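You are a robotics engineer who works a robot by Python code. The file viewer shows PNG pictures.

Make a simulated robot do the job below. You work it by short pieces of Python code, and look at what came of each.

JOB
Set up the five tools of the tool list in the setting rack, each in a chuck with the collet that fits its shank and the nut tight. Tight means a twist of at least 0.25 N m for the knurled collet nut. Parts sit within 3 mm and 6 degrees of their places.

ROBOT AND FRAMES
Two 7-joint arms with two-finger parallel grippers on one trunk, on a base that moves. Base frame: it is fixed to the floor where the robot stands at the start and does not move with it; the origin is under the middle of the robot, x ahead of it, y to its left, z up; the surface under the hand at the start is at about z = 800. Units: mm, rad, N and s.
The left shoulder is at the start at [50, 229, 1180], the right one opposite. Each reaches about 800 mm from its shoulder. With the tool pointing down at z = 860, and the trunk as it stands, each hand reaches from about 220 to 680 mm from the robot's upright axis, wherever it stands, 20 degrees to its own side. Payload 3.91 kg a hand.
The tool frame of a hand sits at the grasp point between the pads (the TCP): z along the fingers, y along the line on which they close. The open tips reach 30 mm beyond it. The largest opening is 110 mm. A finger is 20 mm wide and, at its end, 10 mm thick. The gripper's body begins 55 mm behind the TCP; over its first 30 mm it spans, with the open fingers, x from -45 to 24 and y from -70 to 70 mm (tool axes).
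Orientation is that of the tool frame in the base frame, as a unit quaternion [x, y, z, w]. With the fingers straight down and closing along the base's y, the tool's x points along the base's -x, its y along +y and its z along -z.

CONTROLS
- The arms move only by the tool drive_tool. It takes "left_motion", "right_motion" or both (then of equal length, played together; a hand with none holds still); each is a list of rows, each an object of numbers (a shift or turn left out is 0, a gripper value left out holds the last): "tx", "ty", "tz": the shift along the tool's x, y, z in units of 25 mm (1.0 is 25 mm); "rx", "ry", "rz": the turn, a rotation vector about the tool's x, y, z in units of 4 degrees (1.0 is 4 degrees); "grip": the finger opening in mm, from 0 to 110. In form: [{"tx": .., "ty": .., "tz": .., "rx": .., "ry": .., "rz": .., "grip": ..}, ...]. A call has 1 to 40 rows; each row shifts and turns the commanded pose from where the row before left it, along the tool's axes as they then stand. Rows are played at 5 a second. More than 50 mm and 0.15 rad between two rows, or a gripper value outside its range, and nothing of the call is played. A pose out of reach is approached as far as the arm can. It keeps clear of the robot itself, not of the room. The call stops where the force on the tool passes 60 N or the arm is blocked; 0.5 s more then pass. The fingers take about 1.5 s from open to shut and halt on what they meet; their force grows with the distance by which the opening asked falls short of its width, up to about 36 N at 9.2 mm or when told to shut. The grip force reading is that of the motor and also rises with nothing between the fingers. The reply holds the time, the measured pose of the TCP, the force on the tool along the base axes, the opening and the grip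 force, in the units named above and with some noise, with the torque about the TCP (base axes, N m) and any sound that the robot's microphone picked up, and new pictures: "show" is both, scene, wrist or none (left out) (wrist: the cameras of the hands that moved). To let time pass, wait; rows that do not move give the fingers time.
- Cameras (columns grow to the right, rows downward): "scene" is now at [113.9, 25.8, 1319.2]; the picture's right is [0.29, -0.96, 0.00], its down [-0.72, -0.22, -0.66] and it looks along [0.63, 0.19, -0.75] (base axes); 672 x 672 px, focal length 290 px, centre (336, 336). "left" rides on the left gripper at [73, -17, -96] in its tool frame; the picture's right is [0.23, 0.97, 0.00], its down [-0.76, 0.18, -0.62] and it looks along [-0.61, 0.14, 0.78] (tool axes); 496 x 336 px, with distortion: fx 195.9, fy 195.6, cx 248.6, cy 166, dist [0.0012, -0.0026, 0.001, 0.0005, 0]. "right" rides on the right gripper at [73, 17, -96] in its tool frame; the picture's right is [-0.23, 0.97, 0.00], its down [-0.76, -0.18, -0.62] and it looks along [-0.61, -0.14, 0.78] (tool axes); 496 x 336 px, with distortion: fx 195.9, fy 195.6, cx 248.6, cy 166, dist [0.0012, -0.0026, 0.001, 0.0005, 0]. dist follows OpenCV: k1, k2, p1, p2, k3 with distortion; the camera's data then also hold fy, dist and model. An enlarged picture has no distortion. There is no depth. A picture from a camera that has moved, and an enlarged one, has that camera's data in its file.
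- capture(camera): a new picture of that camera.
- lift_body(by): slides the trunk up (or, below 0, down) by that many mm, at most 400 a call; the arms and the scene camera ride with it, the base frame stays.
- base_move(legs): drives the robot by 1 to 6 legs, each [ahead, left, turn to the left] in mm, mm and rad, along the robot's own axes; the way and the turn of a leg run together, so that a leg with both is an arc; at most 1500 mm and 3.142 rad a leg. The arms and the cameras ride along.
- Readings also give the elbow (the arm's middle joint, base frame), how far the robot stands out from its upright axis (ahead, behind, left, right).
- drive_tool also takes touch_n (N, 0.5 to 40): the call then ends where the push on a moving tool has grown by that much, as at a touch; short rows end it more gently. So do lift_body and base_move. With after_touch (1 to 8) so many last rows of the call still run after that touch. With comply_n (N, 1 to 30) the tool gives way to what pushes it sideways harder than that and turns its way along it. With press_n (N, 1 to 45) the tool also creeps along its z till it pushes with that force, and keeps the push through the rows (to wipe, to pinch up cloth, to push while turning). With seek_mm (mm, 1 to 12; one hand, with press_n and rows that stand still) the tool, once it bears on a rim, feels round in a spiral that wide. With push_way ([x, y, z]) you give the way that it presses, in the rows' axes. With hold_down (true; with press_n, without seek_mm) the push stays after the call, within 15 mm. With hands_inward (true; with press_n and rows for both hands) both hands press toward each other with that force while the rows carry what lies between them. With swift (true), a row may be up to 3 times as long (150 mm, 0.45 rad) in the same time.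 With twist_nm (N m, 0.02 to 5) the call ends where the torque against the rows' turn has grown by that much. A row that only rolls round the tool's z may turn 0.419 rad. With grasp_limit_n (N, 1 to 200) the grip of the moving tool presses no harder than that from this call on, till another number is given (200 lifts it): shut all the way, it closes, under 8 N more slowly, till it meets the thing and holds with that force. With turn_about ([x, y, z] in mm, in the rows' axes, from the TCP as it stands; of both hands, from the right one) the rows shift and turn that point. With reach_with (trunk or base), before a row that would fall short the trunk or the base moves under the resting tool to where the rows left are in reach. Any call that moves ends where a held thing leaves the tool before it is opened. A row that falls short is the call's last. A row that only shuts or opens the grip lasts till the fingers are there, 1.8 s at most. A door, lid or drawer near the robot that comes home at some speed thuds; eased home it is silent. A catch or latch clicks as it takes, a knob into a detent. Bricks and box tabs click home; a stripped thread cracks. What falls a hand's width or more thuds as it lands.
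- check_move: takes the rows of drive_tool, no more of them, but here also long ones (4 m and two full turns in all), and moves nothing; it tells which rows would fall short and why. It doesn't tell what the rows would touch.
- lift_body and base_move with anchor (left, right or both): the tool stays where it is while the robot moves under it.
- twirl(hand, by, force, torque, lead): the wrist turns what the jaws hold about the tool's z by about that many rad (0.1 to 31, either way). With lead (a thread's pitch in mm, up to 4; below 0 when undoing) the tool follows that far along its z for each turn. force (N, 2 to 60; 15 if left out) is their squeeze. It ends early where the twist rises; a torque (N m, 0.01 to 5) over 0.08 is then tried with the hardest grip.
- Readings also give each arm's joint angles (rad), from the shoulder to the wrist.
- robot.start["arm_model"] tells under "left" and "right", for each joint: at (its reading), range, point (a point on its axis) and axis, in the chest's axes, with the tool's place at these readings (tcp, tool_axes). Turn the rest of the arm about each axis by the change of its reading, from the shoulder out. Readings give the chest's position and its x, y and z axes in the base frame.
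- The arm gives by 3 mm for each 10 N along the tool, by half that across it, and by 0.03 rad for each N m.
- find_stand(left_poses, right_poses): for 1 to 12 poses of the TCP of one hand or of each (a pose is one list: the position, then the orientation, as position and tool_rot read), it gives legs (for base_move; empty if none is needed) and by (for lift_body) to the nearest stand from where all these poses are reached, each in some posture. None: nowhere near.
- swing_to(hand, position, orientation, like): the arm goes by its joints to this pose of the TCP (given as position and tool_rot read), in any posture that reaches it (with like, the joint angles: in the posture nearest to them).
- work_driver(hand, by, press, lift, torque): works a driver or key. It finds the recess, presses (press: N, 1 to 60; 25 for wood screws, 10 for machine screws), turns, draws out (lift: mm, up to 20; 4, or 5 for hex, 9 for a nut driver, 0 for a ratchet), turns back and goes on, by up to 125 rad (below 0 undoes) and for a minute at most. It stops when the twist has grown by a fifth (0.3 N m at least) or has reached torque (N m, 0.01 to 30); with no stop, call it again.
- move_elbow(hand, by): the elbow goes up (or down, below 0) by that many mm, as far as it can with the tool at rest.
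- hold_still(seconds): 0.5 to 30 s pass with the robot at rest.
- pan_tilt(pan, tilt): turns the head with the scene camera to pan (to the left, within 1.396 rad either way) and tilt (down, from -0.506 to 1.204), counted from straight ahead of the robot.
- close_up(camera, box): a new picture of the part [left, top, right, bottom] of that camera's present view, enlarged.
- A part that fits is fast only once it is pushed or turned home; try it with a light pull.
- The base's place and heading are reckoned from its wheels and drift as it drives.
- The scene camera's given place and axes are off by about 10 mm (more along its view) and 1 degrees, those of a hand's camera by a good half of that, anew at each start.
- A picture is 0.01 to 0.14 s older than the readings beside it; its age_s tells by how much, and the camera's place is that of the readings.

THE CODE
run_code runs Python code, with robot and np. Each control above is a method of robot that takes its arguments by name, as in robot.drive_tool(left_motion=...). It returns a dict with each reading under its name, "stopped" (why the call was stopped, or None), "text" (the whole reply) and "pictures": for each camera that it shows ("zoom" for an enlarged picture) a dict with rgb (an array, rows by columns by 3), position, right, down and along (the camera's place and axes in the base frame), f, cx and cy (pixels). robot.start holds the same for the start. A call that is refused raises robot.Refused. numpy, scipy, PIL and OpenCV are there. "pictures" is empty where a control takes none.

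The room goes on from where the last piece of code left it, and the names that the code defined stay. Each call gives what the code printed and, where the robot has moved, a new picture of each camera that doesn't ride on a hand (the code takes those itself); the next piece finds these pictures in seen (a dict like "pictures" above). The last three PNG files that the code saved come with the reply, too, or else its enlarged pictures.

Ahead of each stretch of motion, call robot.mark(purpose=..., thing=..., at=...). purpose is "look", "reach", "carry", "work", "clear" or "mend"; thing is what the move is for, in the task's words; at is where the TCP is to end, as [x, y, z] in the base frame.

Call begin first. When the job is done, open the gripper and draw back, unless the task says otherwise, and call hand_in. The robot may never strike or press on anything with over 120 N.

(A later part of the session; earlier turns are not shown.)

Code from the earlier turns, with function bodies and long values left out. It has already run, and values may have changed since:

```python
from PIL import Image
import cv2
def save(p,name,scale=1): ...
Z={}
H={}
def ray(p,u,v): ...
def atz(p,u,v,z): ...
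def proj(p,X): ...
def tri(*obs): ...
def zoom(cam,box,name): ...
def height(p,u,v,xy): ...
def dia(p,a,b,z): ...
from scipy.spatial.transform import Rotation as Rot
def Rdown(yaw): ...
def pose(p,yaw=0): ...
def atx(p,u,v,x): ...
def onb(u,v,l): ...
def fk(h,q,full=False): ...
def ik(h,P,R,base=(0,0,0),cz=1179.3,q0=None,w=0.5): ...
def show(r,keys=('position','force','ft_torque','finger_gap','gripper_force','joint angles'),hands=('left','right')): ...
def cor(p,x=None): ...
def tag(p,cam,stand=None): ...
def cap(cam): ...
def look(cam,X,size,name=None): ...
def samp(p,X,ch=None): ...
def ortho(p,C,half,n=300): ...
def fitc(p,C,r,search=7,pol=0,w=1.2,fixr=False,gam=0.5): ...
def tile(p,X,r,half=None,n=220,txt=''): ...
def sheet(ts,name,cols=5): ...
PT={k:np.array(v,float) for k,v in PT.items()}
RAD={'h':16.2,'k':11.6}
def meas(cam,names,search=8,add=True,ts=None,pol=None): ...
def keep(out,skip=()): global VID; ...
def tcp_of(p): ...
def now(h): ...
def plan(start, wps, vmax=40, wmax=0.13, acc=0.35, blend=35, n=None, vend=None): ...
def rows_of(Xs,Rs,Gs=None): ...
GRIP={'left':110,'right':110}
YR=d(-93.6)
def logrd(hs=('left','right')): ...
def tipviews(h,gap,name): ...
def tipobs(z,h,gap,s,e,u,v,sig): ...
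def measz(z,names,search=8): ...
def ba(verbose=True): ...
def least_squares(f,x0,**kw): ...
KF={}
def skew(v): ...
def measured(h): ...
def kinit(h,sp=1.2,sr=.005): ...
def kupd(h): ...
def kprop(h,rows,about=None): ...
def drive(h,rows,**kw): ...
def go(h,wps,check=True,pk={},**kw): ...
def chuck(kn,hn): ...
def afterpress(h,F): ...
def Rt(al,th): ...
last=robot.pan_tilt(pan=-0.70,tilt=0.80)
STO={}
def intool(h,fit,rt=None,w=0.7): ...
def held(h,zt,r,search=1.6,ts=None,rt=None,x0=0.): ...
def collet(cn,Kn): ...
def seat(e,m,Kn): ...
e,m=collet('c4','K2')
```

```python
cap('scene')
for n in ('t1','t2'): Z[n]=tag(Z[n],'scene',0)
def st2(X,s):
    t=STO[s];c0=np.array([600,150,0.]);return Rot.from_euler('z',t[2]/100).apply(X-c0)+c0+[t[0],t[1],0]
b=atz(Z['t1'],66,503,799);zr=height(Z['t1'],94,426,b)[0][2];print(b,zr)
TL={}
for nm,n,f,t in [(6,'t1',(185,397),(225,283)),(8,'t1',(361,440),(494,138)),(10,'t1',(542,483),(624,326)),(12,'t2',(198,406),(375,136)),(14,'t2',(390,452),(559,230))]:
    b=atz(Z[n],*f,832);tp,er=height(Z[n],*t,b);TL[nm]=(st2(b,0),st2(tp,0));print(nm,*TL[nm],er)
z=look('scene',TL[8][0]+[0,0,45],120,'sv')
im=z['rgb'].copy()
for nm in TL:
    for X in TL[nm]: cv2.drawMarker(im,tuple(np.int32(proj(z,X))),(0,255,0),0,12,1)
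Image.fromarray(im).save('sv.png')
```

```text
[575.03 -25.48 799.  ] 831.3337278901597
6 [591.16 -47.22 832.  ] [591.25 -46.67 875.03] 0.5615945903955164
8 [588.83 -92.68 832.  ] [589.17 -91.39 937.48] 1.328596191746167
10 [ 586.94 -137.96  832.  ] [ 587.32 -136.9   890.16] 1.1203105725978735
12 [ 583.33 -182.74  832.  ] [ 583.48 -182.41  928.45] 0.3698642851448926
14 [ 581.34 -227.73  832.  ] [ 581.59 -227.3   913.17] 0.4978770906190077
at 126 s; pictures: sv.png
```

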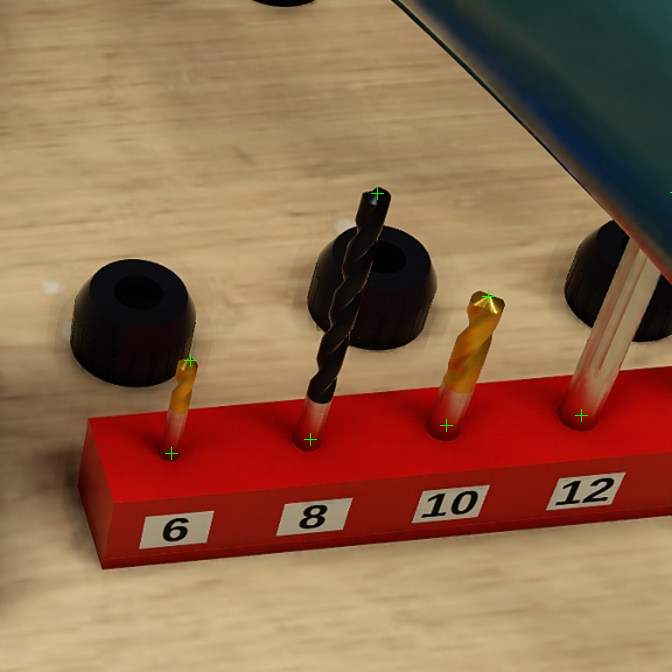

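```python
P=KF['right'][0].copy();tp=TL[6][1];g=np.array([tp[0]-.3,tp[1]+.5,tp[2]+10])
robot.mark(purpose='reach',thing='spot drill 6 mm',at=list(g))
go('right',[((P[0],P[1],1005),Rdown(YR),None),((g[0],g[1],1000),None,24),(g,None,None)],pk=dict(blend=[22,45],acc=.3))
def overlay(z,pts,name,scale=1.5,lines=()):
    im=cv2.resize(((z['rgb']/255)**0.75*255).astype(np.uint8),None,fx=scale,fy=scale,interpolation=cv2.INTER_CUBIC)
    for X in pts: cv2.drawMarker(im,tuple(np.int32(np.round(proj(z,X)*scale-.5))),(0,255,0),0,10,1)
    for L in lines: cv2.polylines(im,[np.int32(np.round(proj(z,L)*scale-.5))],False,(0,255,255),1)
    Image.fromarray(im).save(name)
P,R=now('right');z=look('right',P+R.apply([0,0,30]),60,'lv')
overlay(z,[P+R.apply([0,0,k]) for k in (10,30,53)],'lv.png',2)
cap('scene');z=look('scene',tp-[0,0,20],70,'sv');overlay(z,[],'sv.png',1)
```

```text
stopped: None clock 129.5 chest [76.7, 145.8, 1181.3]
  right position=[590.6, -46.3, 885.8] force=[0.3, 1.0, -0.3] ft_torque=[-0.01, 0.03, 0.03] finger_gap=23.8 gripper_force=0.1 joint angles=[1.16, 1.52, -1.5, 1.97, -1.73, 1.27, -0.5]
   ["right joints allow a turn about the tool's z of: [3.491, -2.443]"]
   meas [590.82 -47.33 886.07] miss [-0.14 -1.15  1.05] [-0.09  0.07  0.01]
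at 129 s; pictures: scene, lv.png, sv.png
```

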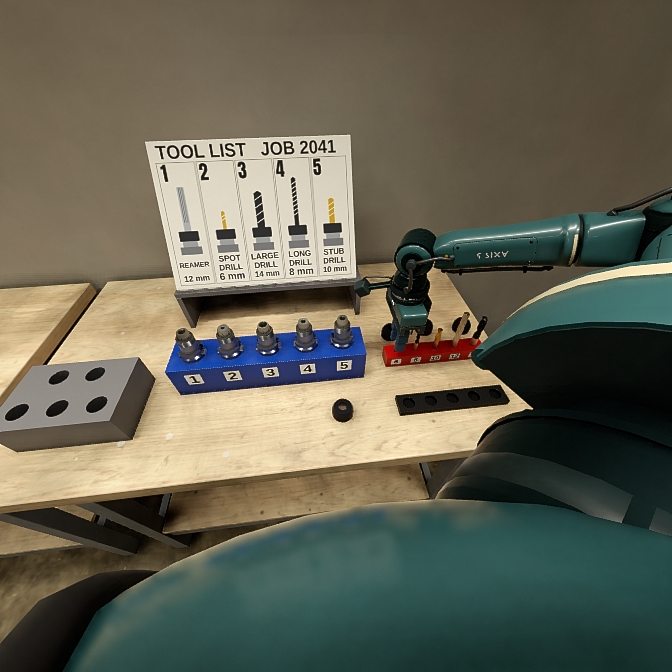

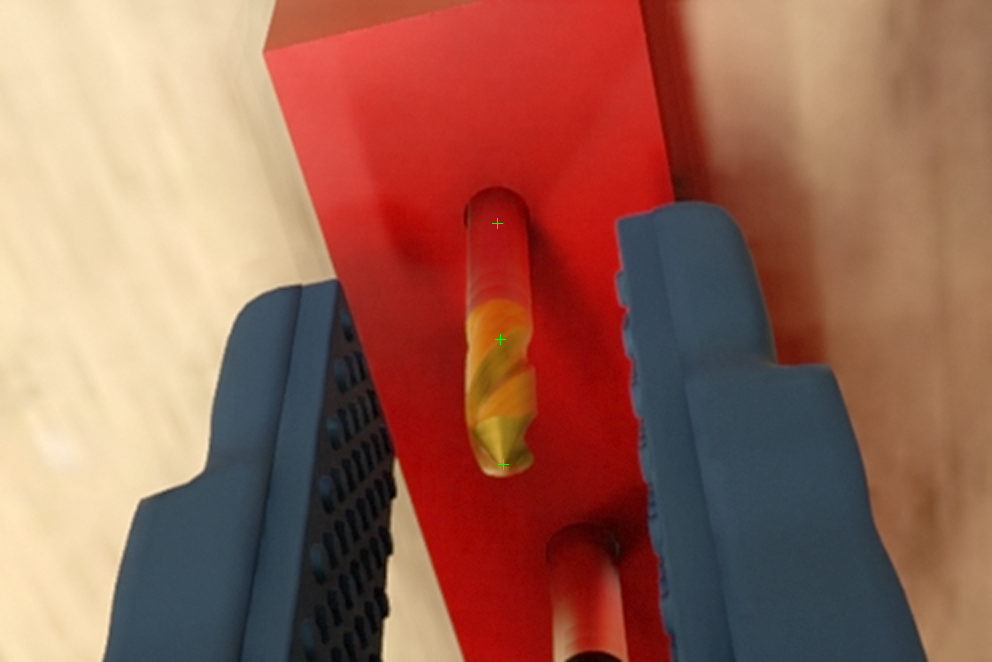

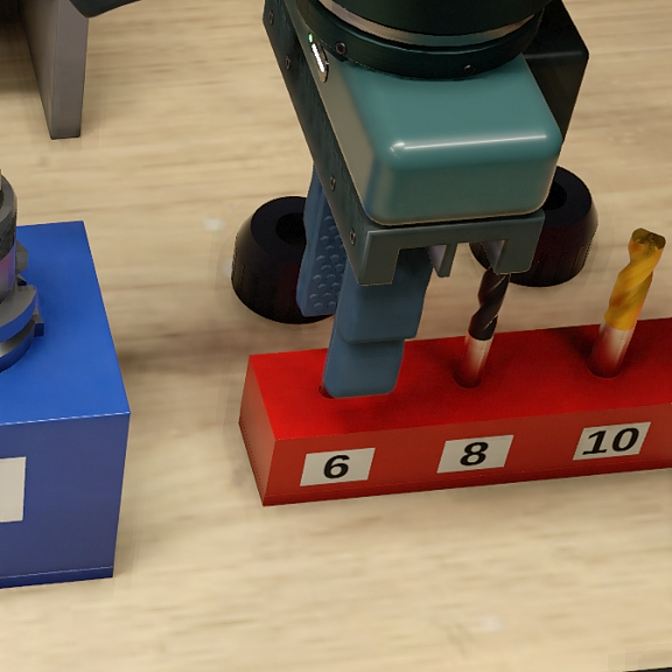

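```python
drive('right',[dict(grip=0)])
P=KF['right'][0].copy();K=PT['K2'];t=np.array([K[0]-.7,K[1]-.2,1037])
robot.mark(purpose='carry',thing='spot drill 6 mm',at=[t[0],t[1],990])
go('right',[((P[0],P[1],1050),Rdown(YR),None),((t[0],t[1],1052),None,None),(t,None,None)],pk=dict(blend=[70,12],acc=.25))
for i in range(1,6): PT['C%d'%i]=np.r_[PT['K%d'%i][:2],944.3]
RAD['C']=9.76
def hoverviews(i,zb):
    P,R=now('right');C=PT['C%d'%i];ts=[]
    z=look('right',(C+P+R.apply([0,0,zb]))/2,50,'lv');f=(*fitc(z,C,9.76,3,w=.6,fixr=True),z);m=intool('right',f);print('collet in tool',m,f[:3])
    overlay(z,[P+R.apply([0,0,zb]),f[0]],'lv.png',2,lines=[f[0]+9.76*np.stack([np.cos(A_),np.sin(A_),0*A_],1)])
    cap('scene');z=look('scene',C+[0,0,10],60,'sv');g=(*fitc(z,C,9.76,3,w=.6,fixr=True),z);print('scene collet',g[:3])
    overlay(z,[g[0]],'sv.png',1.5,lines=[g[0]+9.76*np.stack([np.cos(A_),np.sin(A_),0*A_],1),np.array([g[0],g[0]+[0,0,40]])])
    return f,g
A_=np.linspace(0,2*np.pi,40)
f,g=hoverviews(2,82)
```

```text
stopped: None clock 130.2 chest [76.7, 145.8, 1181.3]
  right position=[590.6, -46.4, 885.6] force=[0.7, 0.5, -0.3] ft_torque=[0.0, 0.0, -0.01] finger_gap=4.7 gripper_force=36.7 joint angles=[1.16, 1.52, -1.5, 1.97, -1.73, 1.27, -0.5]
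   ["right joints allow a turn about the tool's z of: [3.491, -2.443]"]
stopped: None clock 133.8 chest [77.6, 146.8, 1186.7]
  right position=[611.0, 297.5, 1034.8] force=[-0.5, 0.2, -0.4] ft_torque=[-0.01, 0.0, 0.01] finger_gap=4.7 gripper_force=36.3 joint angles=[1.52, 0.48, -1.36, 1.37, -1.66, 1.74, -0.1]
   ["right joints allow a turn about the tool's z of: [3.142, -2.793]"]
   meas [ 611.47  297.4  1034.74] miss [-0.14 -1.01 -2.26] [-0.04 -0.02 -0.01]
collet in tool [ 1.65  0.83 90.38] (array([612.92, 298.77, 944.3 ]), np.float64(9.772984441798327), np.float64(0.039409114522850945))
scene collet (array([610.81, 298.37, 944.3 ]), np.float64(9.745548457014594), np.float64(0.039296111505738994))
at 134 s; pictures: scene, lv.png, sv.png
```

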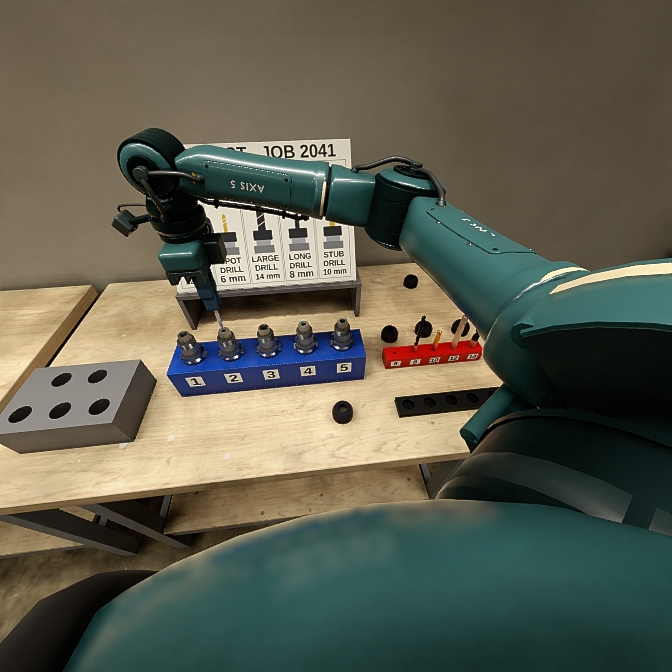

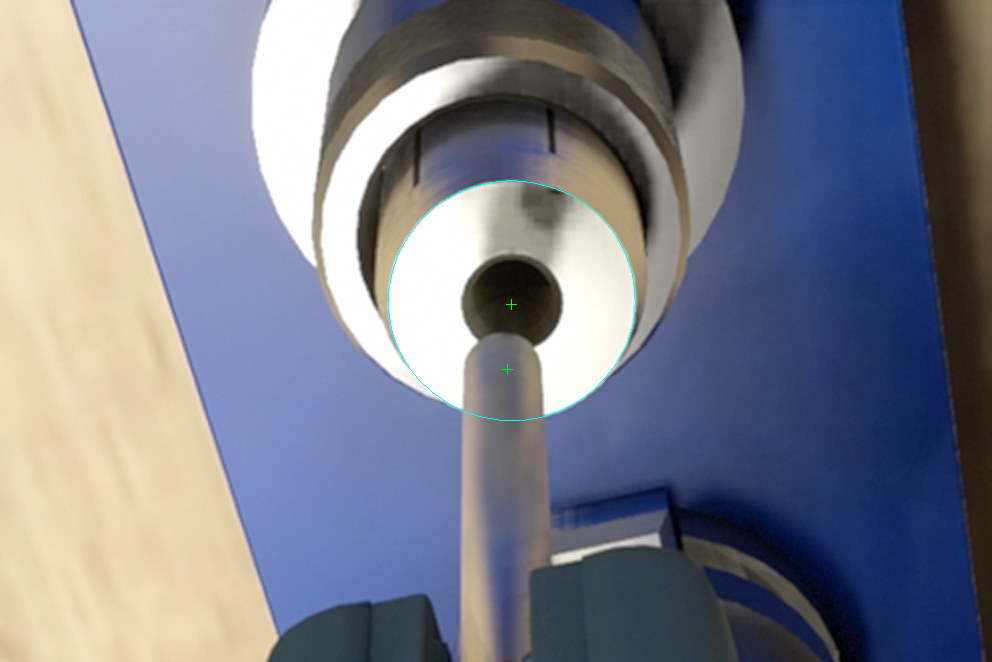

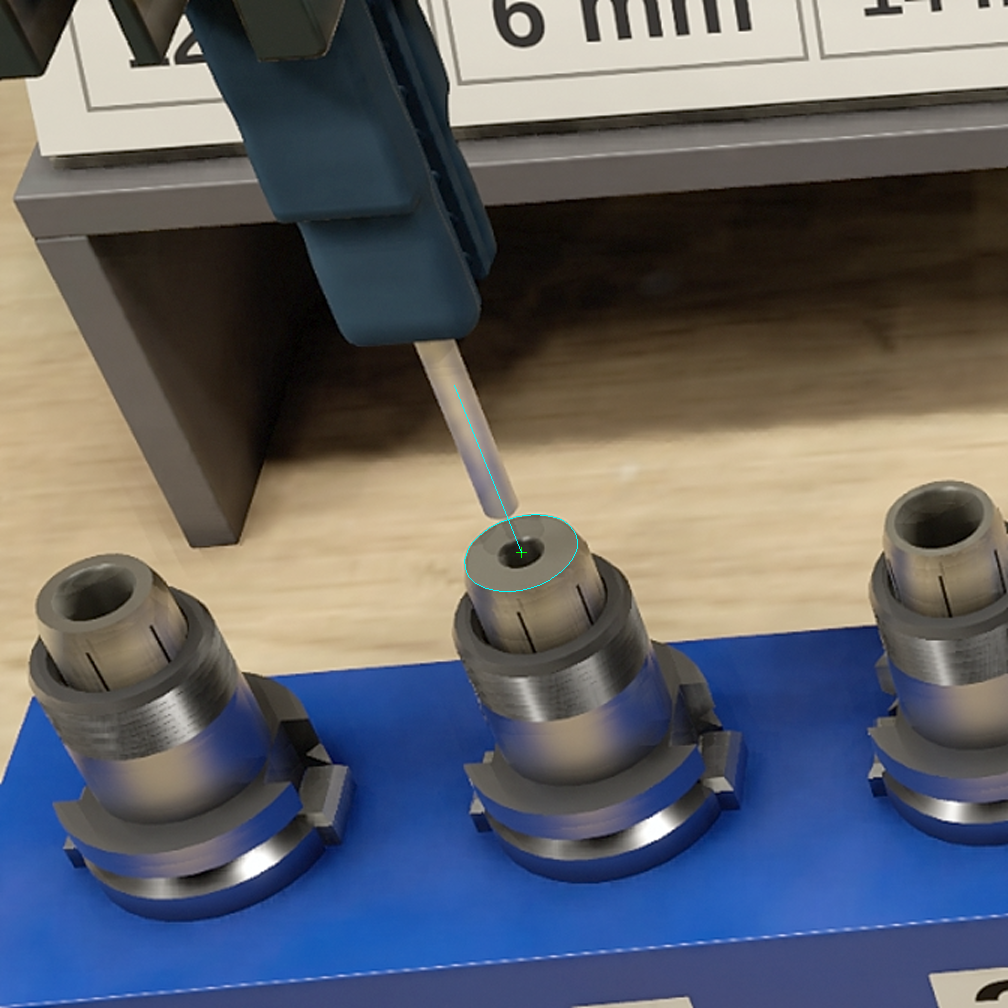

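```python
def reltip(f,g,uvh,uvs):
    a=dict(f[3]);a['position']=a['position']-f[0];b=dict(g[3]);b['position']=b['position']-g[0]
    X,e=tri((a,uvh[0]/2,uvh[1]/2),(b,uvs[0]/1.5,uvs[1]/1.5));P,R=tcp_of(f[3])
    print('end rel. to bore',X,e,'in tool',R.inv().apply(X+f[0]-P));return X
X=reltip(f,g,(502.5,369),(500,505))
```

```text
end rel. to bore [-0.77  0.18 12.57] [0.1, 0.1] in tool [ 1.76  0.06 77.81]
at 134 s; pictures: none, as the robot has not moved
```

```python
def insert(X,depth=41,tn=5):
    P,R=KF['right'][:2];P=P.copy();z0=measured('right')[0][2]-X[2]
    t=P-np.r_[X[:2],0]
    go('right',[((t[0],t[1],P[2]-min(5,X[2]/2)),None,None),((t[0],t[1],P[2]-X[2]-depth),None,None)],pk=dict(vmax=5,acc=1,blend=2.5),touch_n=tn)
    dep=z0-measured('right')[0][2];print('depth',dep);return z0,dep
z0,dep=insert(X)
save(look('right',PT['C2'],60,'lv'),'lv.png',1.5);cap('scene');save(look('scene',PT['C2']+[0,0,10],60,'sv'),'sv.png')
```

```text
stopped: stopped in row 12 (right hand): the force on the tool changed by as much as was asked; the commanded pose now lies on the row's line, as far along as the tool got clock 136.9 chest [77.5, 146.8, 1186.7]
  right position=[611.6, 299.7, 986.8] force=[-0.3, 0.1, 0.8] ft_torque=[0.01, -0.01, -0.04] finger_gap=4.7 gripper_force=35.7 joint angles=[1.44, 0.48, -1.4, 1.37, -1.71, 1.66, -0.1]
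   ["right joints allow a turn about the tool's z of: [3.142, -2.793]", "stopped in row 12 (right hand): the force on the tool changed by as much as was asked; the commanded pose now lies on the row's line, as far along as the tool got"]
   meas [611.99 298.88 987.5 ] miss [-0.31  1.18  5.33] [-0.04  0.01 -0.04]
depth 34.66787469140809
at 137 s; pictures: scene, lv.png, sv.png
```

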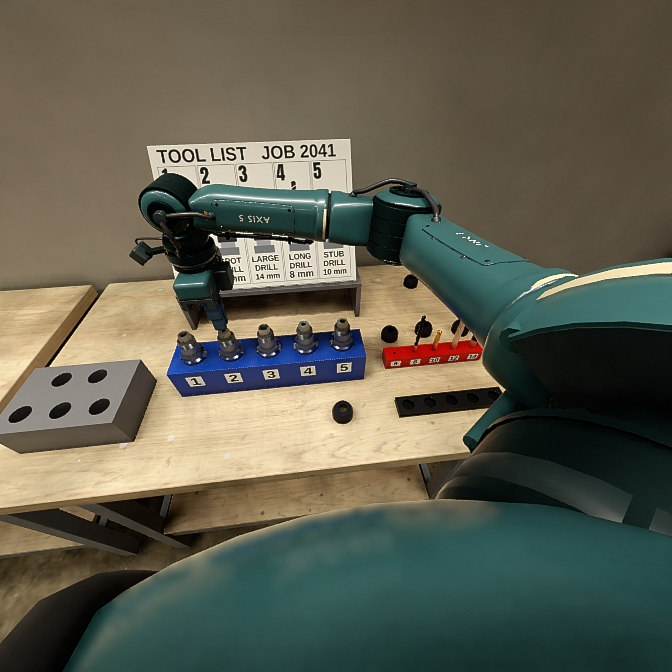

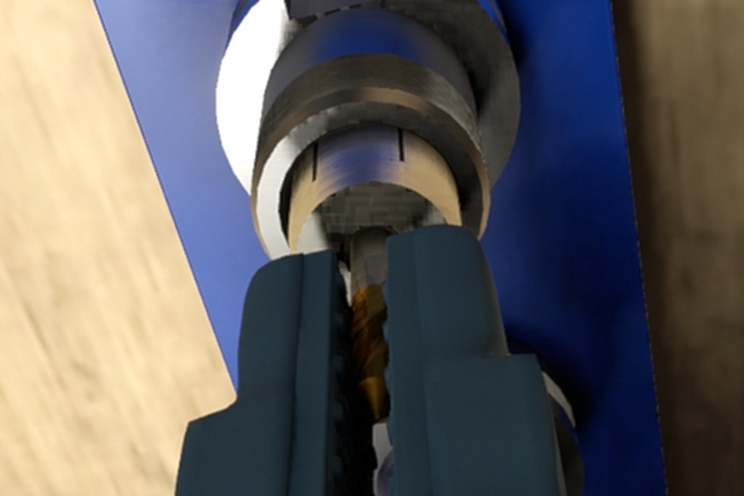

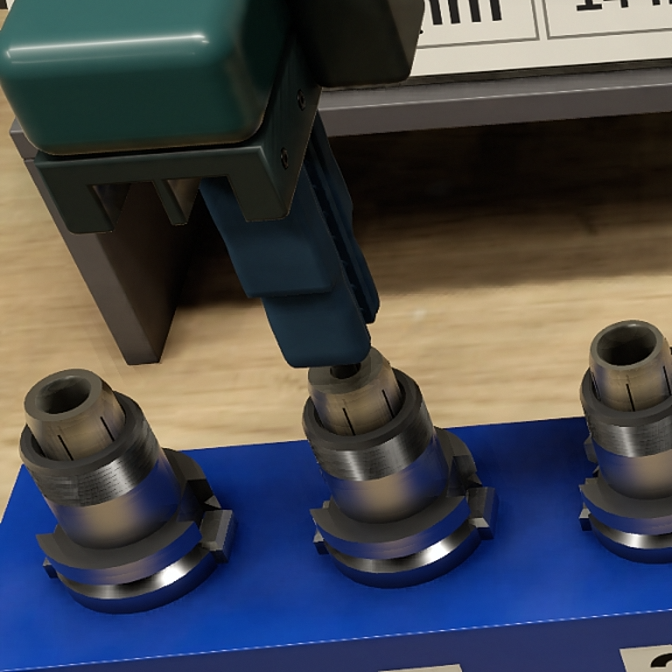

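```python
P=KF['right'][0].copy();n=PT['n0'];g=np.array([n[0]-.5,n[1]+.3,n[2]+10])
robot.mark(purpose='clear',thing='spot drill 6 mm',at=[P[0],P[1],1025])
drive('right',[dict(grip=24)])
robot.mark(purpose='reach',thing='collet nut',at=list(g))
go('right',[((P[0],P[1],1035),Rdown(YR),30),((500,170,1000),None,58),(g+[0,0,70],None,58),(g,None,None)],pk=dict(blend=[18,50,30],acc=.3))
ts=[];P,R=now('right');o=meas('right',['n0'],search=3,ts=ts);e=intool('right',o['n0'],16.95);print('in tool',e)
cap('scene');o2=meas('scene',['C1','C3','C4','C5','C2'],search=2,ts=ts)
RAD['T']=14.7
for i in range(1,6): PT['T%d'%i]=np.r_[PT['K%d'%i][:2],930.3]
o3=meas('scene',['T1','T2','T3','T4','T5'],search=2,ts=ts)
sheet(ts,'s.png',6);overlay(look('right',n,70,'lv'),[],'lv.png',1.5);overlay(look('scene',PT['C2']+[0,0,5],70,'sv'),[],'sv.png',1)
```

```text
stopped: None clock 137.4 chest [77.6, 146.8, 1186.7]
  right position=[611.5, 299.7, 986.7] force=[0.5, -0.2, -0.6] ft_torque=[0.0, -0.01, 0.03] finger_gap=24.2 gripper_force=0.1 joint angles=[1.44, 0.48, -1.4, 1.37, -1.71, 1.66, -0.1]
   ["right joints allow a turn about the tool's z of: [3.142, -2.793]"]
stopped: None clock 140.5 chest [77.5, 145.9, 1182.0]
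  right position=[479.7, 92.2, 834.4] force=[0.7, -0.2, 0.0] ft_torque=[-0.01, 0.01, 0.02] finger_gap=57.7 gripper_force=0.1 joint angles=[1.02, 1.13, -1.55, 2.2, -2.05, 1.33, 0.15]
   ["right joints allow a turn about the tool's z of: [2.967, -3.142]"]
   meas [479.02  92.64 834.3 ] miss [ 0.35 -0.72 -0.76] [-0.09 -0.08 -0.12]
right n0 [478.41  93.12 825.05] d [-0.76  0.06] r 17.05 e 0.03
in tool [0.36 0.12 8.69]
scene C1 [615.08 373.15 944.3 ] d [-1.66  0.11] r 8.69 e 0.14
scene C3 [606.38 224.55 944.3 ] d [-1.79  1.12] r 9.73 e 0.03
scene C4 [601.8  148.76 944.3 ] d [-2.21  1.09] r 9.75 e 0.04
scene C5 [600.73  74.39 944.3 ] d [0.97 2.01] r 9.77 e 0.19
scene C2 [610.58 299.01 944.3 ] d [-1.72  0.39] r 9.73 e 0.05
scene T1 [614.75 373.3  930.3 ] d [-1.98  0.25] r 14.91 e 0.11
scene T2 [611.02 299.07 930.3 ] d [-1.29  0.45] r 14.97 e 0.11
scene T3 [606.95 224.42 930.3 ] d [-1.22  0.99] r 15.04 e 0.15
scene T4 [602.61 148.72 930.3 ] d [-1.39  1.04] r 14.99 e 0.11
scene T5 [601.76  72.98 930.3 ] d [2.  0.6] r 14.38 e 0.36
at 140 s; pictures: scene, s.png, lv.png, sv.png
```

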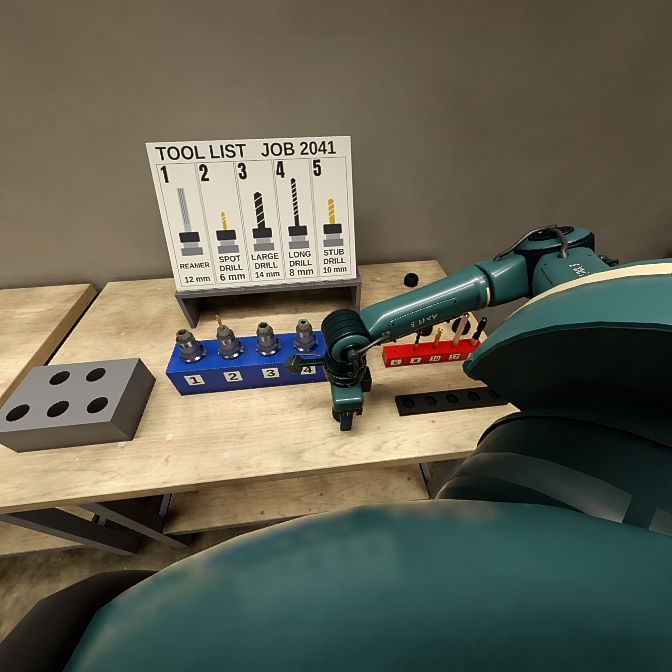

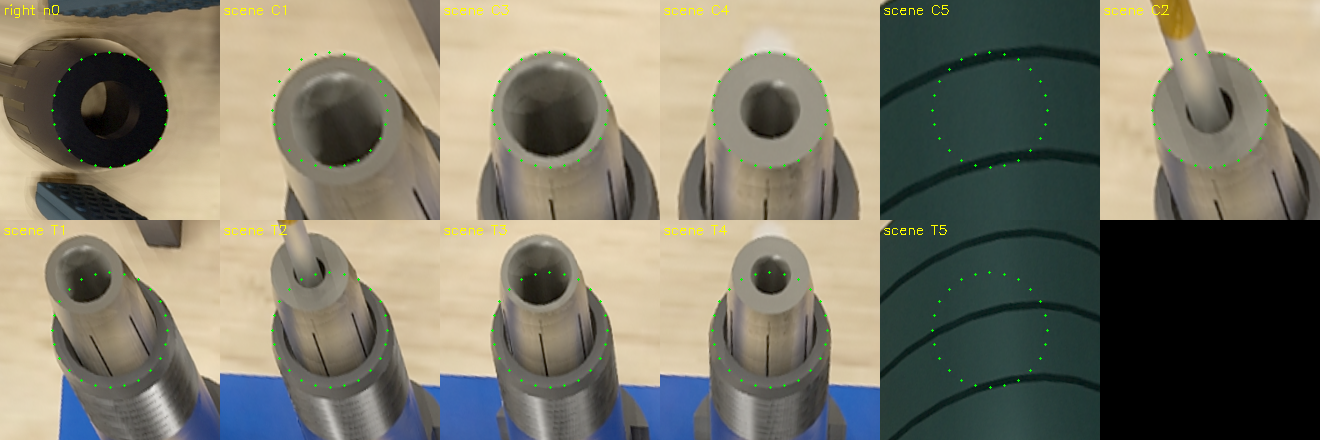

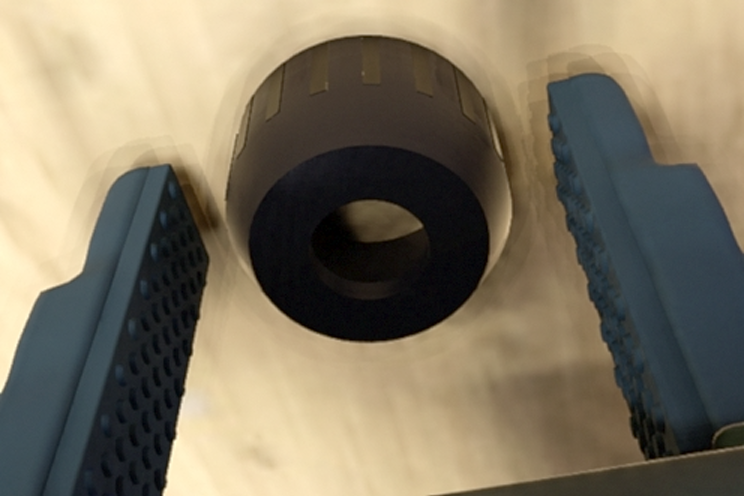

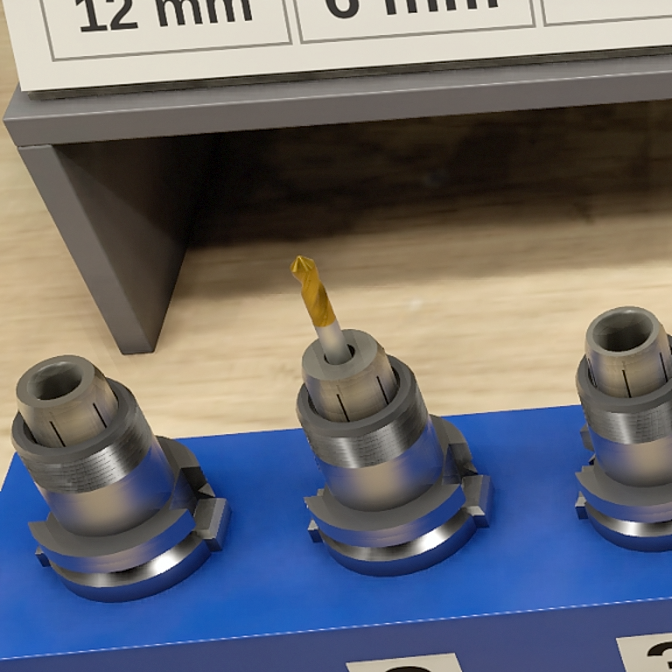

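```python
z=Z['lv'];P,R=tcp_of(z);c=o['n0'][0];u=z['position']-c;u[2]=0;u/=np.linalg.norm(u)
print('knurl top',height(z,370/1.5,83/1.5,c+21.5*u)[0][2]-c[2],'bottom',height(z,370/1.5,36/1.5,c+21.5*u)[0][2]-c[2])
drive('right',[dict(grip=0)])
e=held('right',e[2],16.95,x0=e[0])
P=KF['right'][0].copy();K=PT['K2'];t=np.array([611.8,298.6,976.5+36+8])-Rdown(YR).apply([e[0],e[1],0])
robot.mark(purpose='carry',thing='collet nut',at=[t[0],t[1],964])
go('right',[((P[0],P[1],960),Rdown(YR),None),((t[0]-40,t[1]-60,1035),None,None),(t+[0,0,12],None,None),(t,None,None)],pk=dict(blend=[60,35,10],acc=.25))
ts=[];e=held('right',e[2],16.95,x0=e[0],ts=ts)
o=meas('right',['C1','T1'],search=3,ts=ts);cap('scene');sheet(ts,'s.png',3)
overlay(look('right',PT['C2']+[0,0,20],70,'lv'),[],'lv.png',2);overlay(look('scene',PT['C2']+[0,0,25],70,'sv'),[],'sv.png',1)
```

```text
knurl top -8.972844670152995 bottom -24.800573538708136
stopped: None clock 141.5 chest [77.4, 145.7, 1182.1]
  right position=[479.8, 92.1, 834.6] force=[-0.3, 0.6, 0.5] ft_torque=[0.01, -0.02, 0.0] finger_gap=41.0 gripper_force=35.5 joint angles=[1.02, 1.13, -1.55, 2.2, -2.05, 1.33, 0.15]
   ["right joints allow a turn about the tool's z of: [2.967, -3.142]"]
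held [ 0.63 -0.13  8.99] r 16.88 e 0.03
stopped: None clock 144.8 chest [77.7, 145.9, 1181.1]
  right position=[612.7, 298.1, 1019.6] force=[-0.4, -0.3, -2.0] ft_torque=[0.0, 0.01, 0.01] finger_gap=41.0 gripper_force=35.9 joint angles=[1.49, 0.48, -1.35, 1.37, -1.68, 1.74, -0.1]
   ["right joints allow a turn about the tool's z of: [3.142, -2.793]"]
   meas [ 612.84  297.41 1019.04] miss [ 0.95 -0.56 -1.46] [-0.04 -0.1  -0.12]
held [ 0.73 -0.1   8.87] r 16.98 e 0.05
right C1 [615.51 370.97 944.3 ] d [-1.22 -2.08] r 9.87 e 0.07
right T1 [615.6  371.78 930.3 ] d [-1.14 -1.27] r 15.06 e 0.07
at 145 s; pictures: scene, s.png, lv.png, sv.png
```

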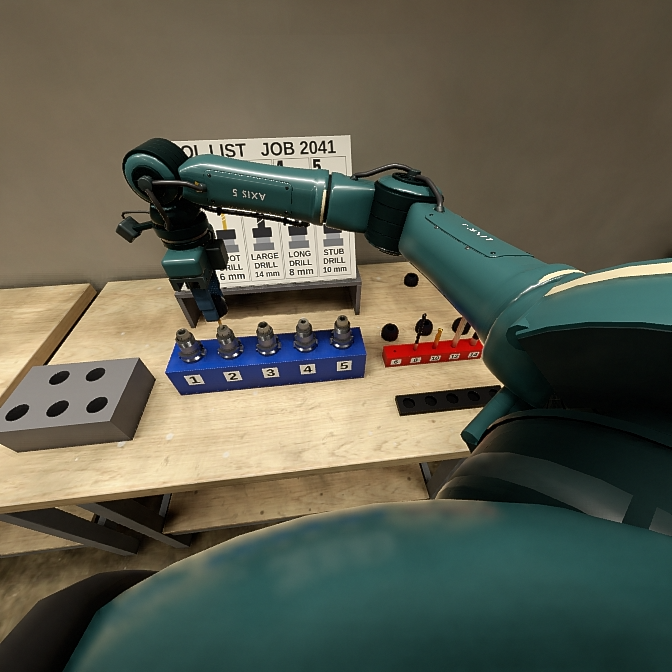

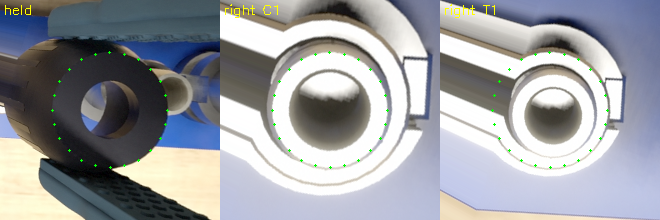

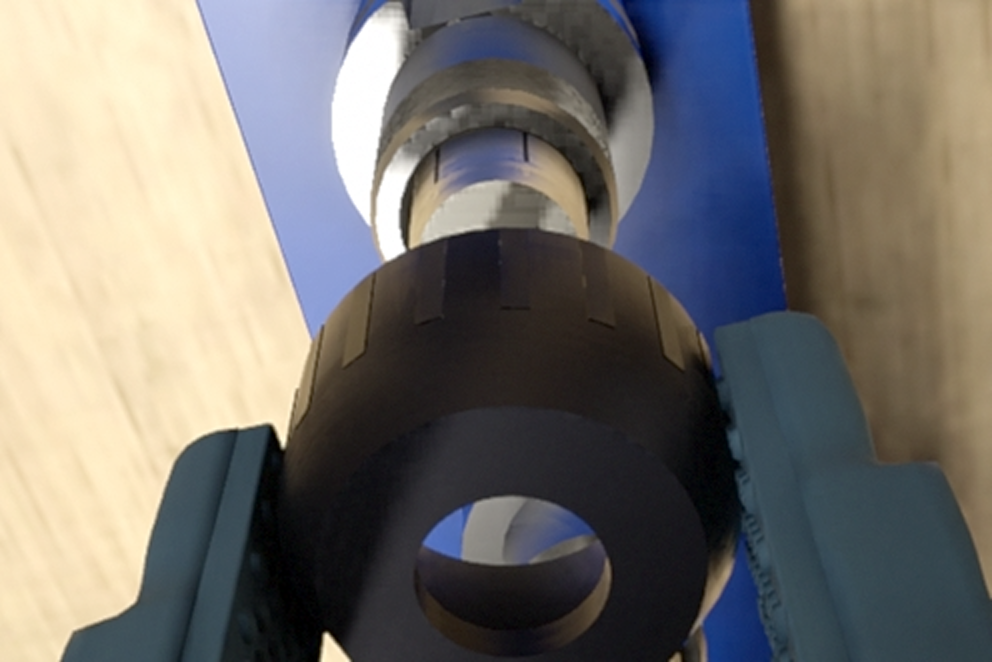

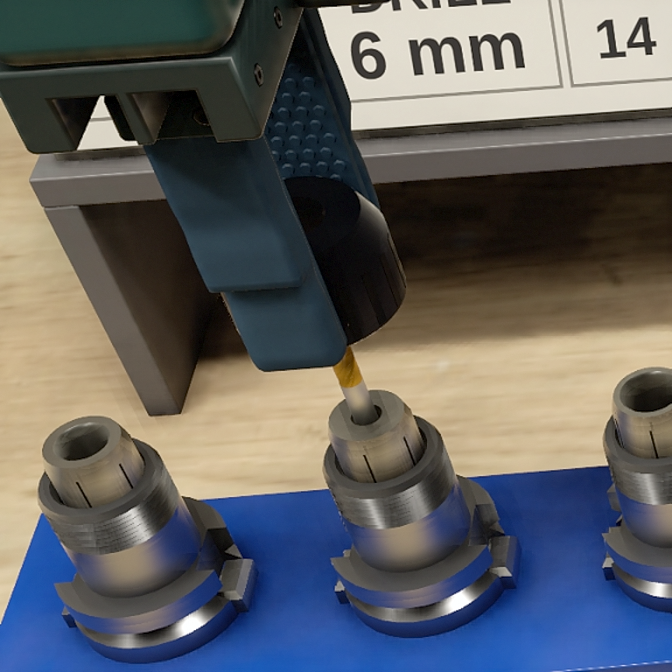

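```python
RAD['T']=15.0
def nose(i,ts=None):
    P,R=tcp_of(H['right']);T_=PT['T%d'%i].copy();T_[2]=930.8
    z=look('right',T_,50);f=(*fitc(z,T_,15.0,3,w=.5,fixr=True),z);m=intool('right',f)
    if ts is not None: ts.append(tile(z,f[0],f[1],txt='T%d'%i))
    print('nose',i,f[0],'in tool',m,'r %.2f e %.2f'%f[1:3]);return f[0],m
ts=[];X2,m2=nose(2,ts);X1,m1=nose(1,ts);sheet(ts,'s.png',2)
P,R=tcp_of(H['right']);print('via 1',R.inv().apply(X1+[-4.0,-74.3,0]-P),'nut',e)
```

```text
nose 2 [611.65 297.61 930.8 ] in tool [ 0.92 -1.46 87.68] r 14.96 e 0.07
nose 1 [615.65 371.79 930.8 ] in tool [75.21 -2.29 87.58] r 14.98 e 0.03
via 1 [ 0.81 -1.46 87.68] nut [ 0.73 -0.1   8.87]
at 145 s; pictures: s.png
```

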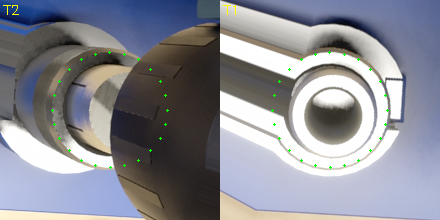

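```python
def nutdown(e,m,fast=True):
    P,R=KF['right'][:2];P=P.copy();t=P+R.apply((m-e)*[.9,.9,0]);gap=m[2]-(e[2]+25);z0=measured('right')[0][2]-gap
    if fast and gap>20:
        go('right',[((t[0],t[1],P[2]-min(12,gap/3)),None,None),((t[0],t[1],P[2]-gap+7),None,None)],pk=dict(vmax=20,blend=6))
        P=KF['right'][0].copy();wp=[((P[0],P[1],P[2]-19),None,None)]
    else: wp=[((t[0],t[1],P[2]-min(5,gap/2)),None,None),((t[0],t[1],P[2]-gap-12),None,None)]
    go('right',wp,pk=dict(vmax=3.5,acc=1,blend=2.5),touch_n=5)
    dep=z0-measured('right')[0][2];print('nut rim below the nose by',dep);return z0,dep
z0,dep=nutdown(e,m2)
e2=held('right',e[2],16.95,x0=e[0])
overlay(look('right',PT['C2']+[0,0,0],70,'lv'),[],'lv.png',2);cap('scene');overlay(look('scene',PT['C2']+[0,0,-5],60,'sv'),[],'sv.png',1)
```

```text
stopped: None clock 146.1 chest [77.8, 145.9, 1181.1]
  right position=[610.1, 298.8, 973.2] force=[-0.5, 0.0, -2.0] ft_torque=[0.0, -0.02, -0.03] finger_gap=41.0 gripper_force=35.5 joint angles=[1.42, 0.48, -1.39, 1.38, -1.73, 1.66, -0.1]
   ["right joints allow a turn about the tool's z of: [3.142, -2.793]"]
   meas [610.84 298.91 972.81] miss [-0.31  0.97 -0.44] [-0.11 -0.13 -0.12]
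stopped: stopped in row 5 (right hand): the force on the tool changed by as much as was asked; the commanded pose now lies on the row's line, as far along as the tool got clock 147.6 chest [77.5, 145.9, 1181.0]
  right position=[611.4, 299.8, 966.1] force=[-0.6, 0.4, 1.0] ft_torque=[0.0, 0.04, 0.02] finger_gap=41.0 gripper_force=35.8 joint angles=[1.41, 0.48, -1.39, 1.37, -1.74, 1.64, -0.1]
   ["right joints allow a turn about the tool's z of: [3.142, -2.793]", "stopped in row 5 (right hand): the force on the tool changed by as much as was asked; the commanded pose now lies on the row's line, as far along as the tool got"]
   meas [611.41 299.28 966.12] miss [ 0.37  1.03 11.98] [-0.02 -0.11 -0.11]
nut rim below the nose by -0.8908713726112865
held [ 0.83 -0.11  8.75] r 16.98 e 0.05
at 148 s; pictures: scene, lv.png, sv.png
```

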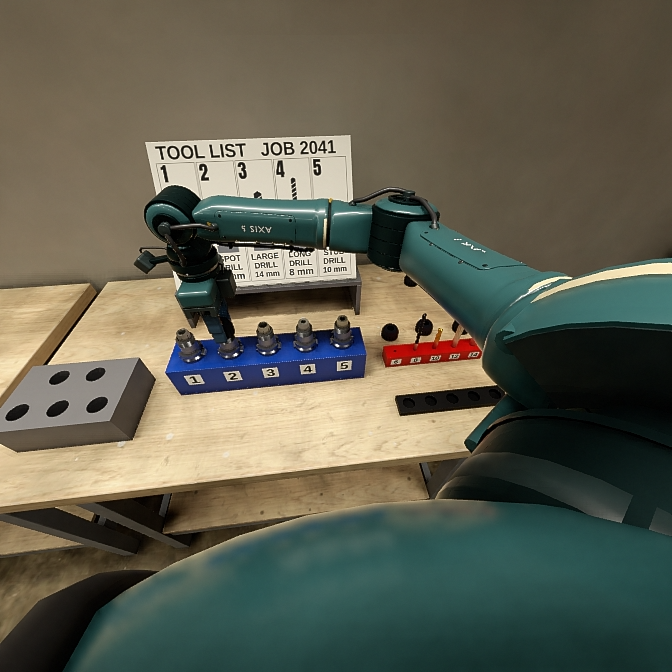

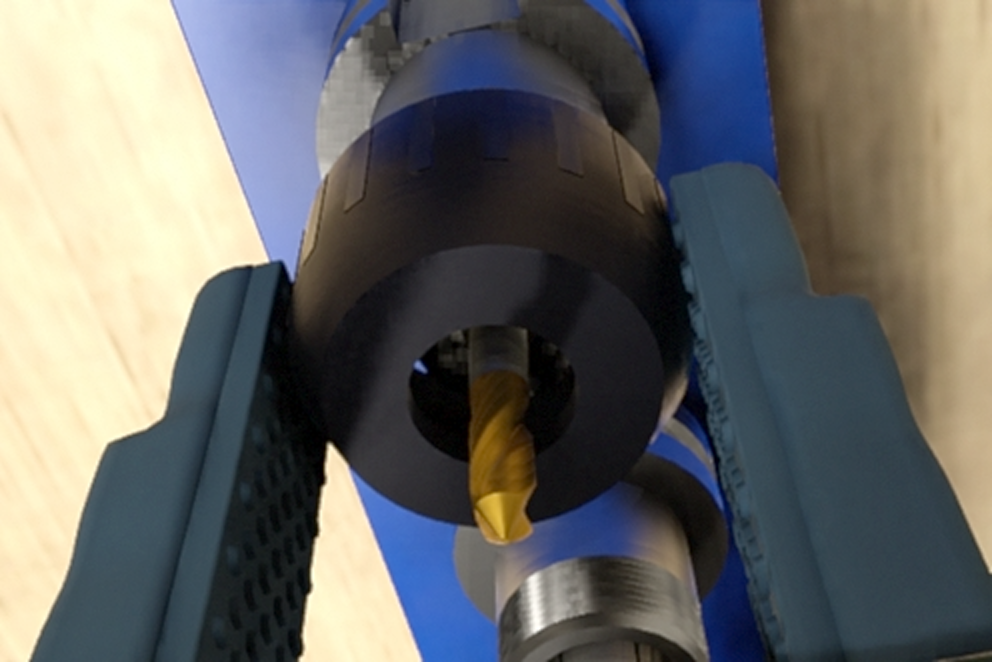

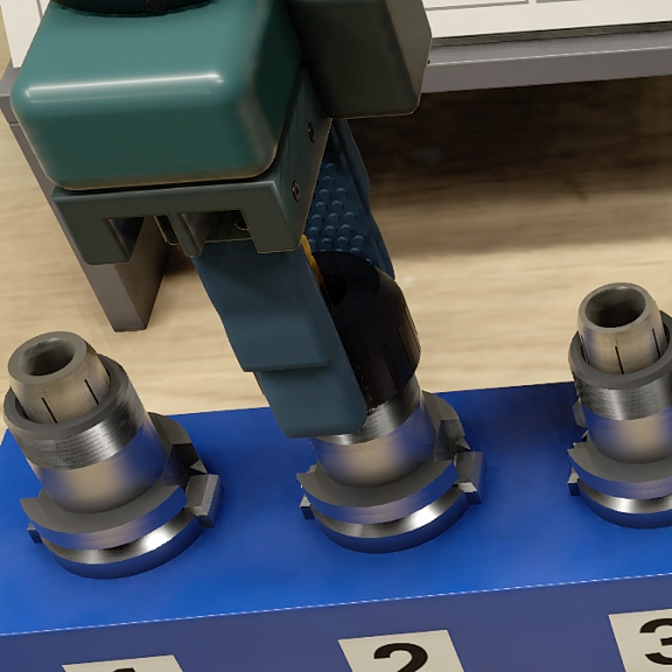

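```python
z=Z['lv'];P,R=tcp_of(z);print(P)
for zt in (975.5,976.5,977.5): print('drill tip in tool',R.inv().apply(atz(z,502/2,532/2,zt)-P))
X=P+R.apply(e2);print('drill at the nut top',R.inv().apply(atz(z,498/2,395/2,X[2])-P))
print(proj(H['right'],PT['T1']),proj(H['right'],PT['T3']))
ts=[];X1,m1=nose(1,ts);print('via 1',R.inv().apply(X1+[-4.0,-74.2,0]-P),'nut',e2)
# flange of chuck 2, seen below the nut
F=np.r_[PT['K2'][:2],930.5-33];z2=look('right',F,70);f=(*fitc(z2,F,23,3,w=.5,fixr=True),z2);ts.append(tile(z2,f[0],f[1]));print(intool('right',f),f[:3])
sheet(ts,'s.png',2)
```

```text
[611.42 298.76 966.14]
drill tip in tool [-1.2   0.11 -9.36]
drill tip in tool [ -0.35   0.28 -10.36]
drill tip in tool [  0.5    0.45 -11.36]
drill at the nut top [0.96 0.5  8.75]
[220.77  21.38] [267.13 198.33]
nose 1 [615.36 372.84 930.8 ] in tool [74.21 -0.97 35.27] r 14.99 e 0.04
via 1 [-0.1  -0.12 35.34] nut [ 0.83 -0.11  8.75]
[-0.55 -0.24 68.64] (array([611.26, 298.15, 897.5 ]), np.float64(23.074362127713698), np.float64(0.0717020483930338))
at 148 s; pictures: s.png
```

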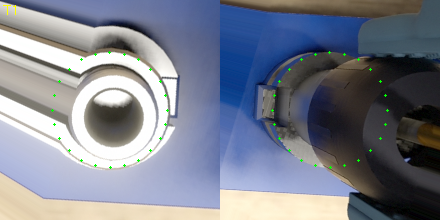

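```python
robot.mark(purpose='work',thing='collet nut',at=[611.4,298.3,958])
drive('right',[dict(tx=-.55/25),dict(tx=-.55/25)]+[{'tz':0}]*3,press_n=5)
print('rim below nose',z0-measured('right')[0][2])
```

```text
stopped: None clock 148.8 chest [77.4, 146.0, 1181.1]
  right position=[611.2, 299.3, 966.1] force=[1.7, 2.1, 3.2] ft_torque=[-0.01, 0.01, 0.0] finger_gap=41.0 gripper_force=35.3 joint angles=[1.4, 0.48, -1.39, 1.38, -1.74, 1.64, -0.1]
   ["right joints allow a turn about the tool's z of: [3.142, -2.793]"]
   meas [611.34 298.91 966.83] miss [0.25 1.46 0.72] [ 0.04 -0.15 -0.06]
rim below nose -1.5994867547825606
at 149 s; pictures: scene
```

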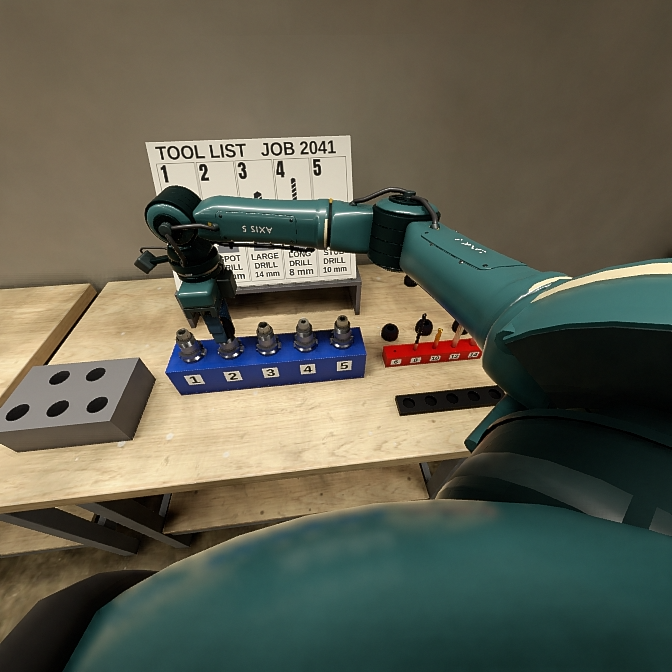

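```python
drive('right',[dict(rz=5.7)]*7,press_n=5,twist_nm=0.15,turn_about=[0.8,-0.1,0])
print('rim below nose',z0-measured('right')[0][2])
e3=held('right',e2[2],16.95,x0=e2[0])
overlay(look('right',PT['C2']+[0,0,0],70,'lv'),[],'lv.png',2);cap('scene');overlay(look('scene',PT['C2']+[0,0,-5],60,'sv'),[],'sv.png',1)
```

```text
stopped: None clock 150.9 chest [77.5, 146.0, 1181.1]
  right position=[610.2, 300.8, 960.5] force=[-0.1, 2.2, 2.4] ft_torque=[-0.07, 0.09, 0.03] finger_gap=41.0 gripper_force=35.5 joint angles=[1.3, 0.46, -1.23, 1.37, -1.86, 1.72, 2.66]
   ["right joints allow a turn about the tool's z of: [0.349, -5.585]"]
   meas [610.48 300.16 960.74] miss [-0.28  0.93 -6.09] [ 0.32 -0.01 -0.13]
rim below nose 4.49046764798436
held [ 1.1  -0.05  8.27] r 17.06 e 0.06
at 151 s; pictures: scene, lv.png, sv.png
```

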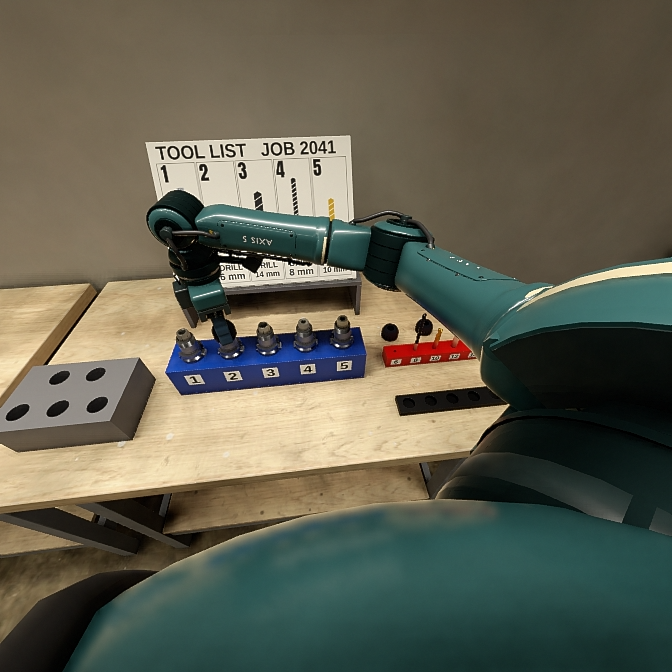

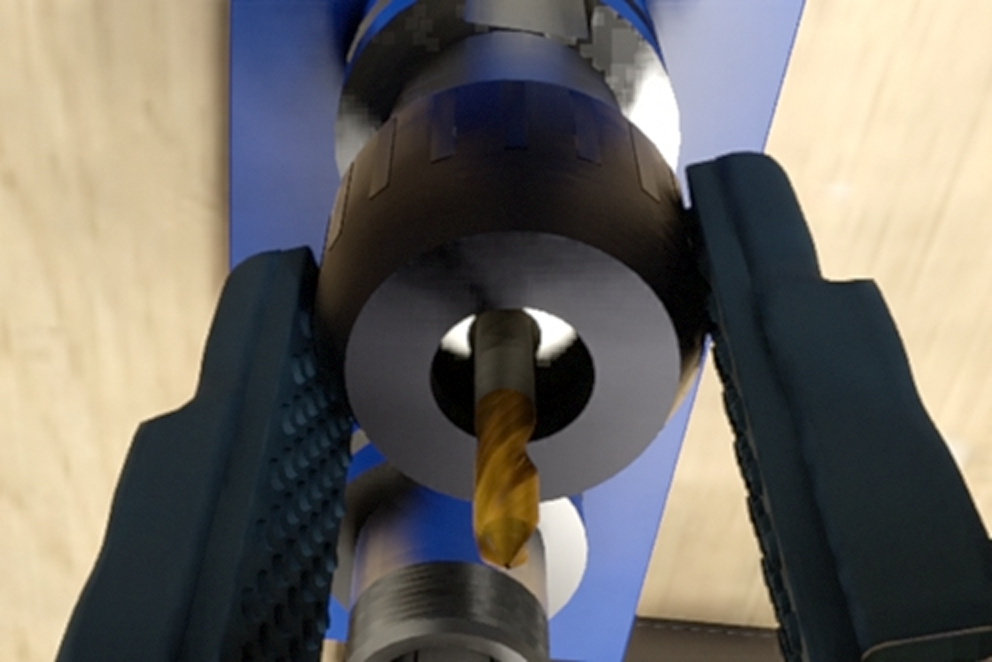

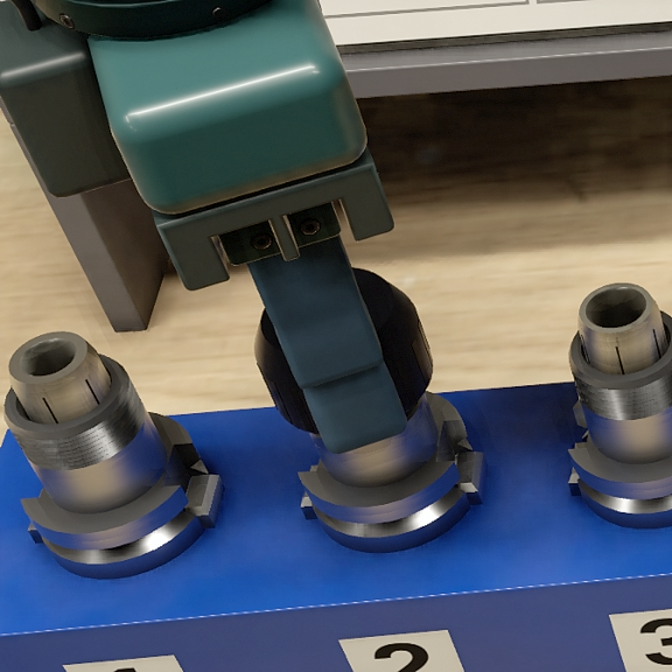

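```python
def twirl(**kw):
    global last
    last=robot.twirl(hand='right',**kw);show(last,hands=('right',))
    print([l for l in last['text'].split('\n') if not l.startswith(('left_','right_','clock','trunk travel','robot x','stands out','chest ','head pan'))])
    GRIP['right']=last['right_finger_gap'];kinit('right',1.3,.005);print(KF['right'][0],np.rad2deg((KF['right'][1]*Rdown(0).inv()).as_rotvec()))
twirl(by=25,force=15,torque=0.4,lead=1.5)
def nuttop(i,zg=948.):
    cap('right');cap('scene');ts=[];N=np.r_[PT['K%d'%i][:2],zg]
    z=look('right',N,64,'lv');f=(*fitc(z,N,16.95,4,w=.8),z);m=intool('right',f,16.95,1);P,R=tcp_of(z);print('nut in tool',m,'world',P+R.apply(m),f[1:3])
    overlay(z,[],'lv.png',2,lines=[f[0]+f[1]*np.stack([np.cos(A_),np.sin(A_),0*A_],1)]);overlay(look('scene',N-[0,0,10],60,'sv'),[],'sv.png',1);return m
nuttop(2)
```

```text
stopped: None clock 210.6 chest [77.6, 145.9, 1181.1]
  right position=[610.1, 299.2, 956.2] force=[-0.2, -0.6, -0.5] ft_torque=[0.03, 0.04, -0.04] finger_gap=63.6 gripper_force=0.1 joint angles=[1.3, 0.47, -1.25, 1.38, -1.85, 1.7, 2.67]
['fingers rolled: 15.708', 'strokes: 6']
[610.94 298.61 956.38] [  0.46  -0.78 106.19]
nut in tool [-0.16 -0.1   7.9 ] world [611.86 298.3  948.67] (np.float64(17.056261076005143), np.float64(0.07653713451305812))
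at 211 s; pictures: scene, lv.png, sv.png
```

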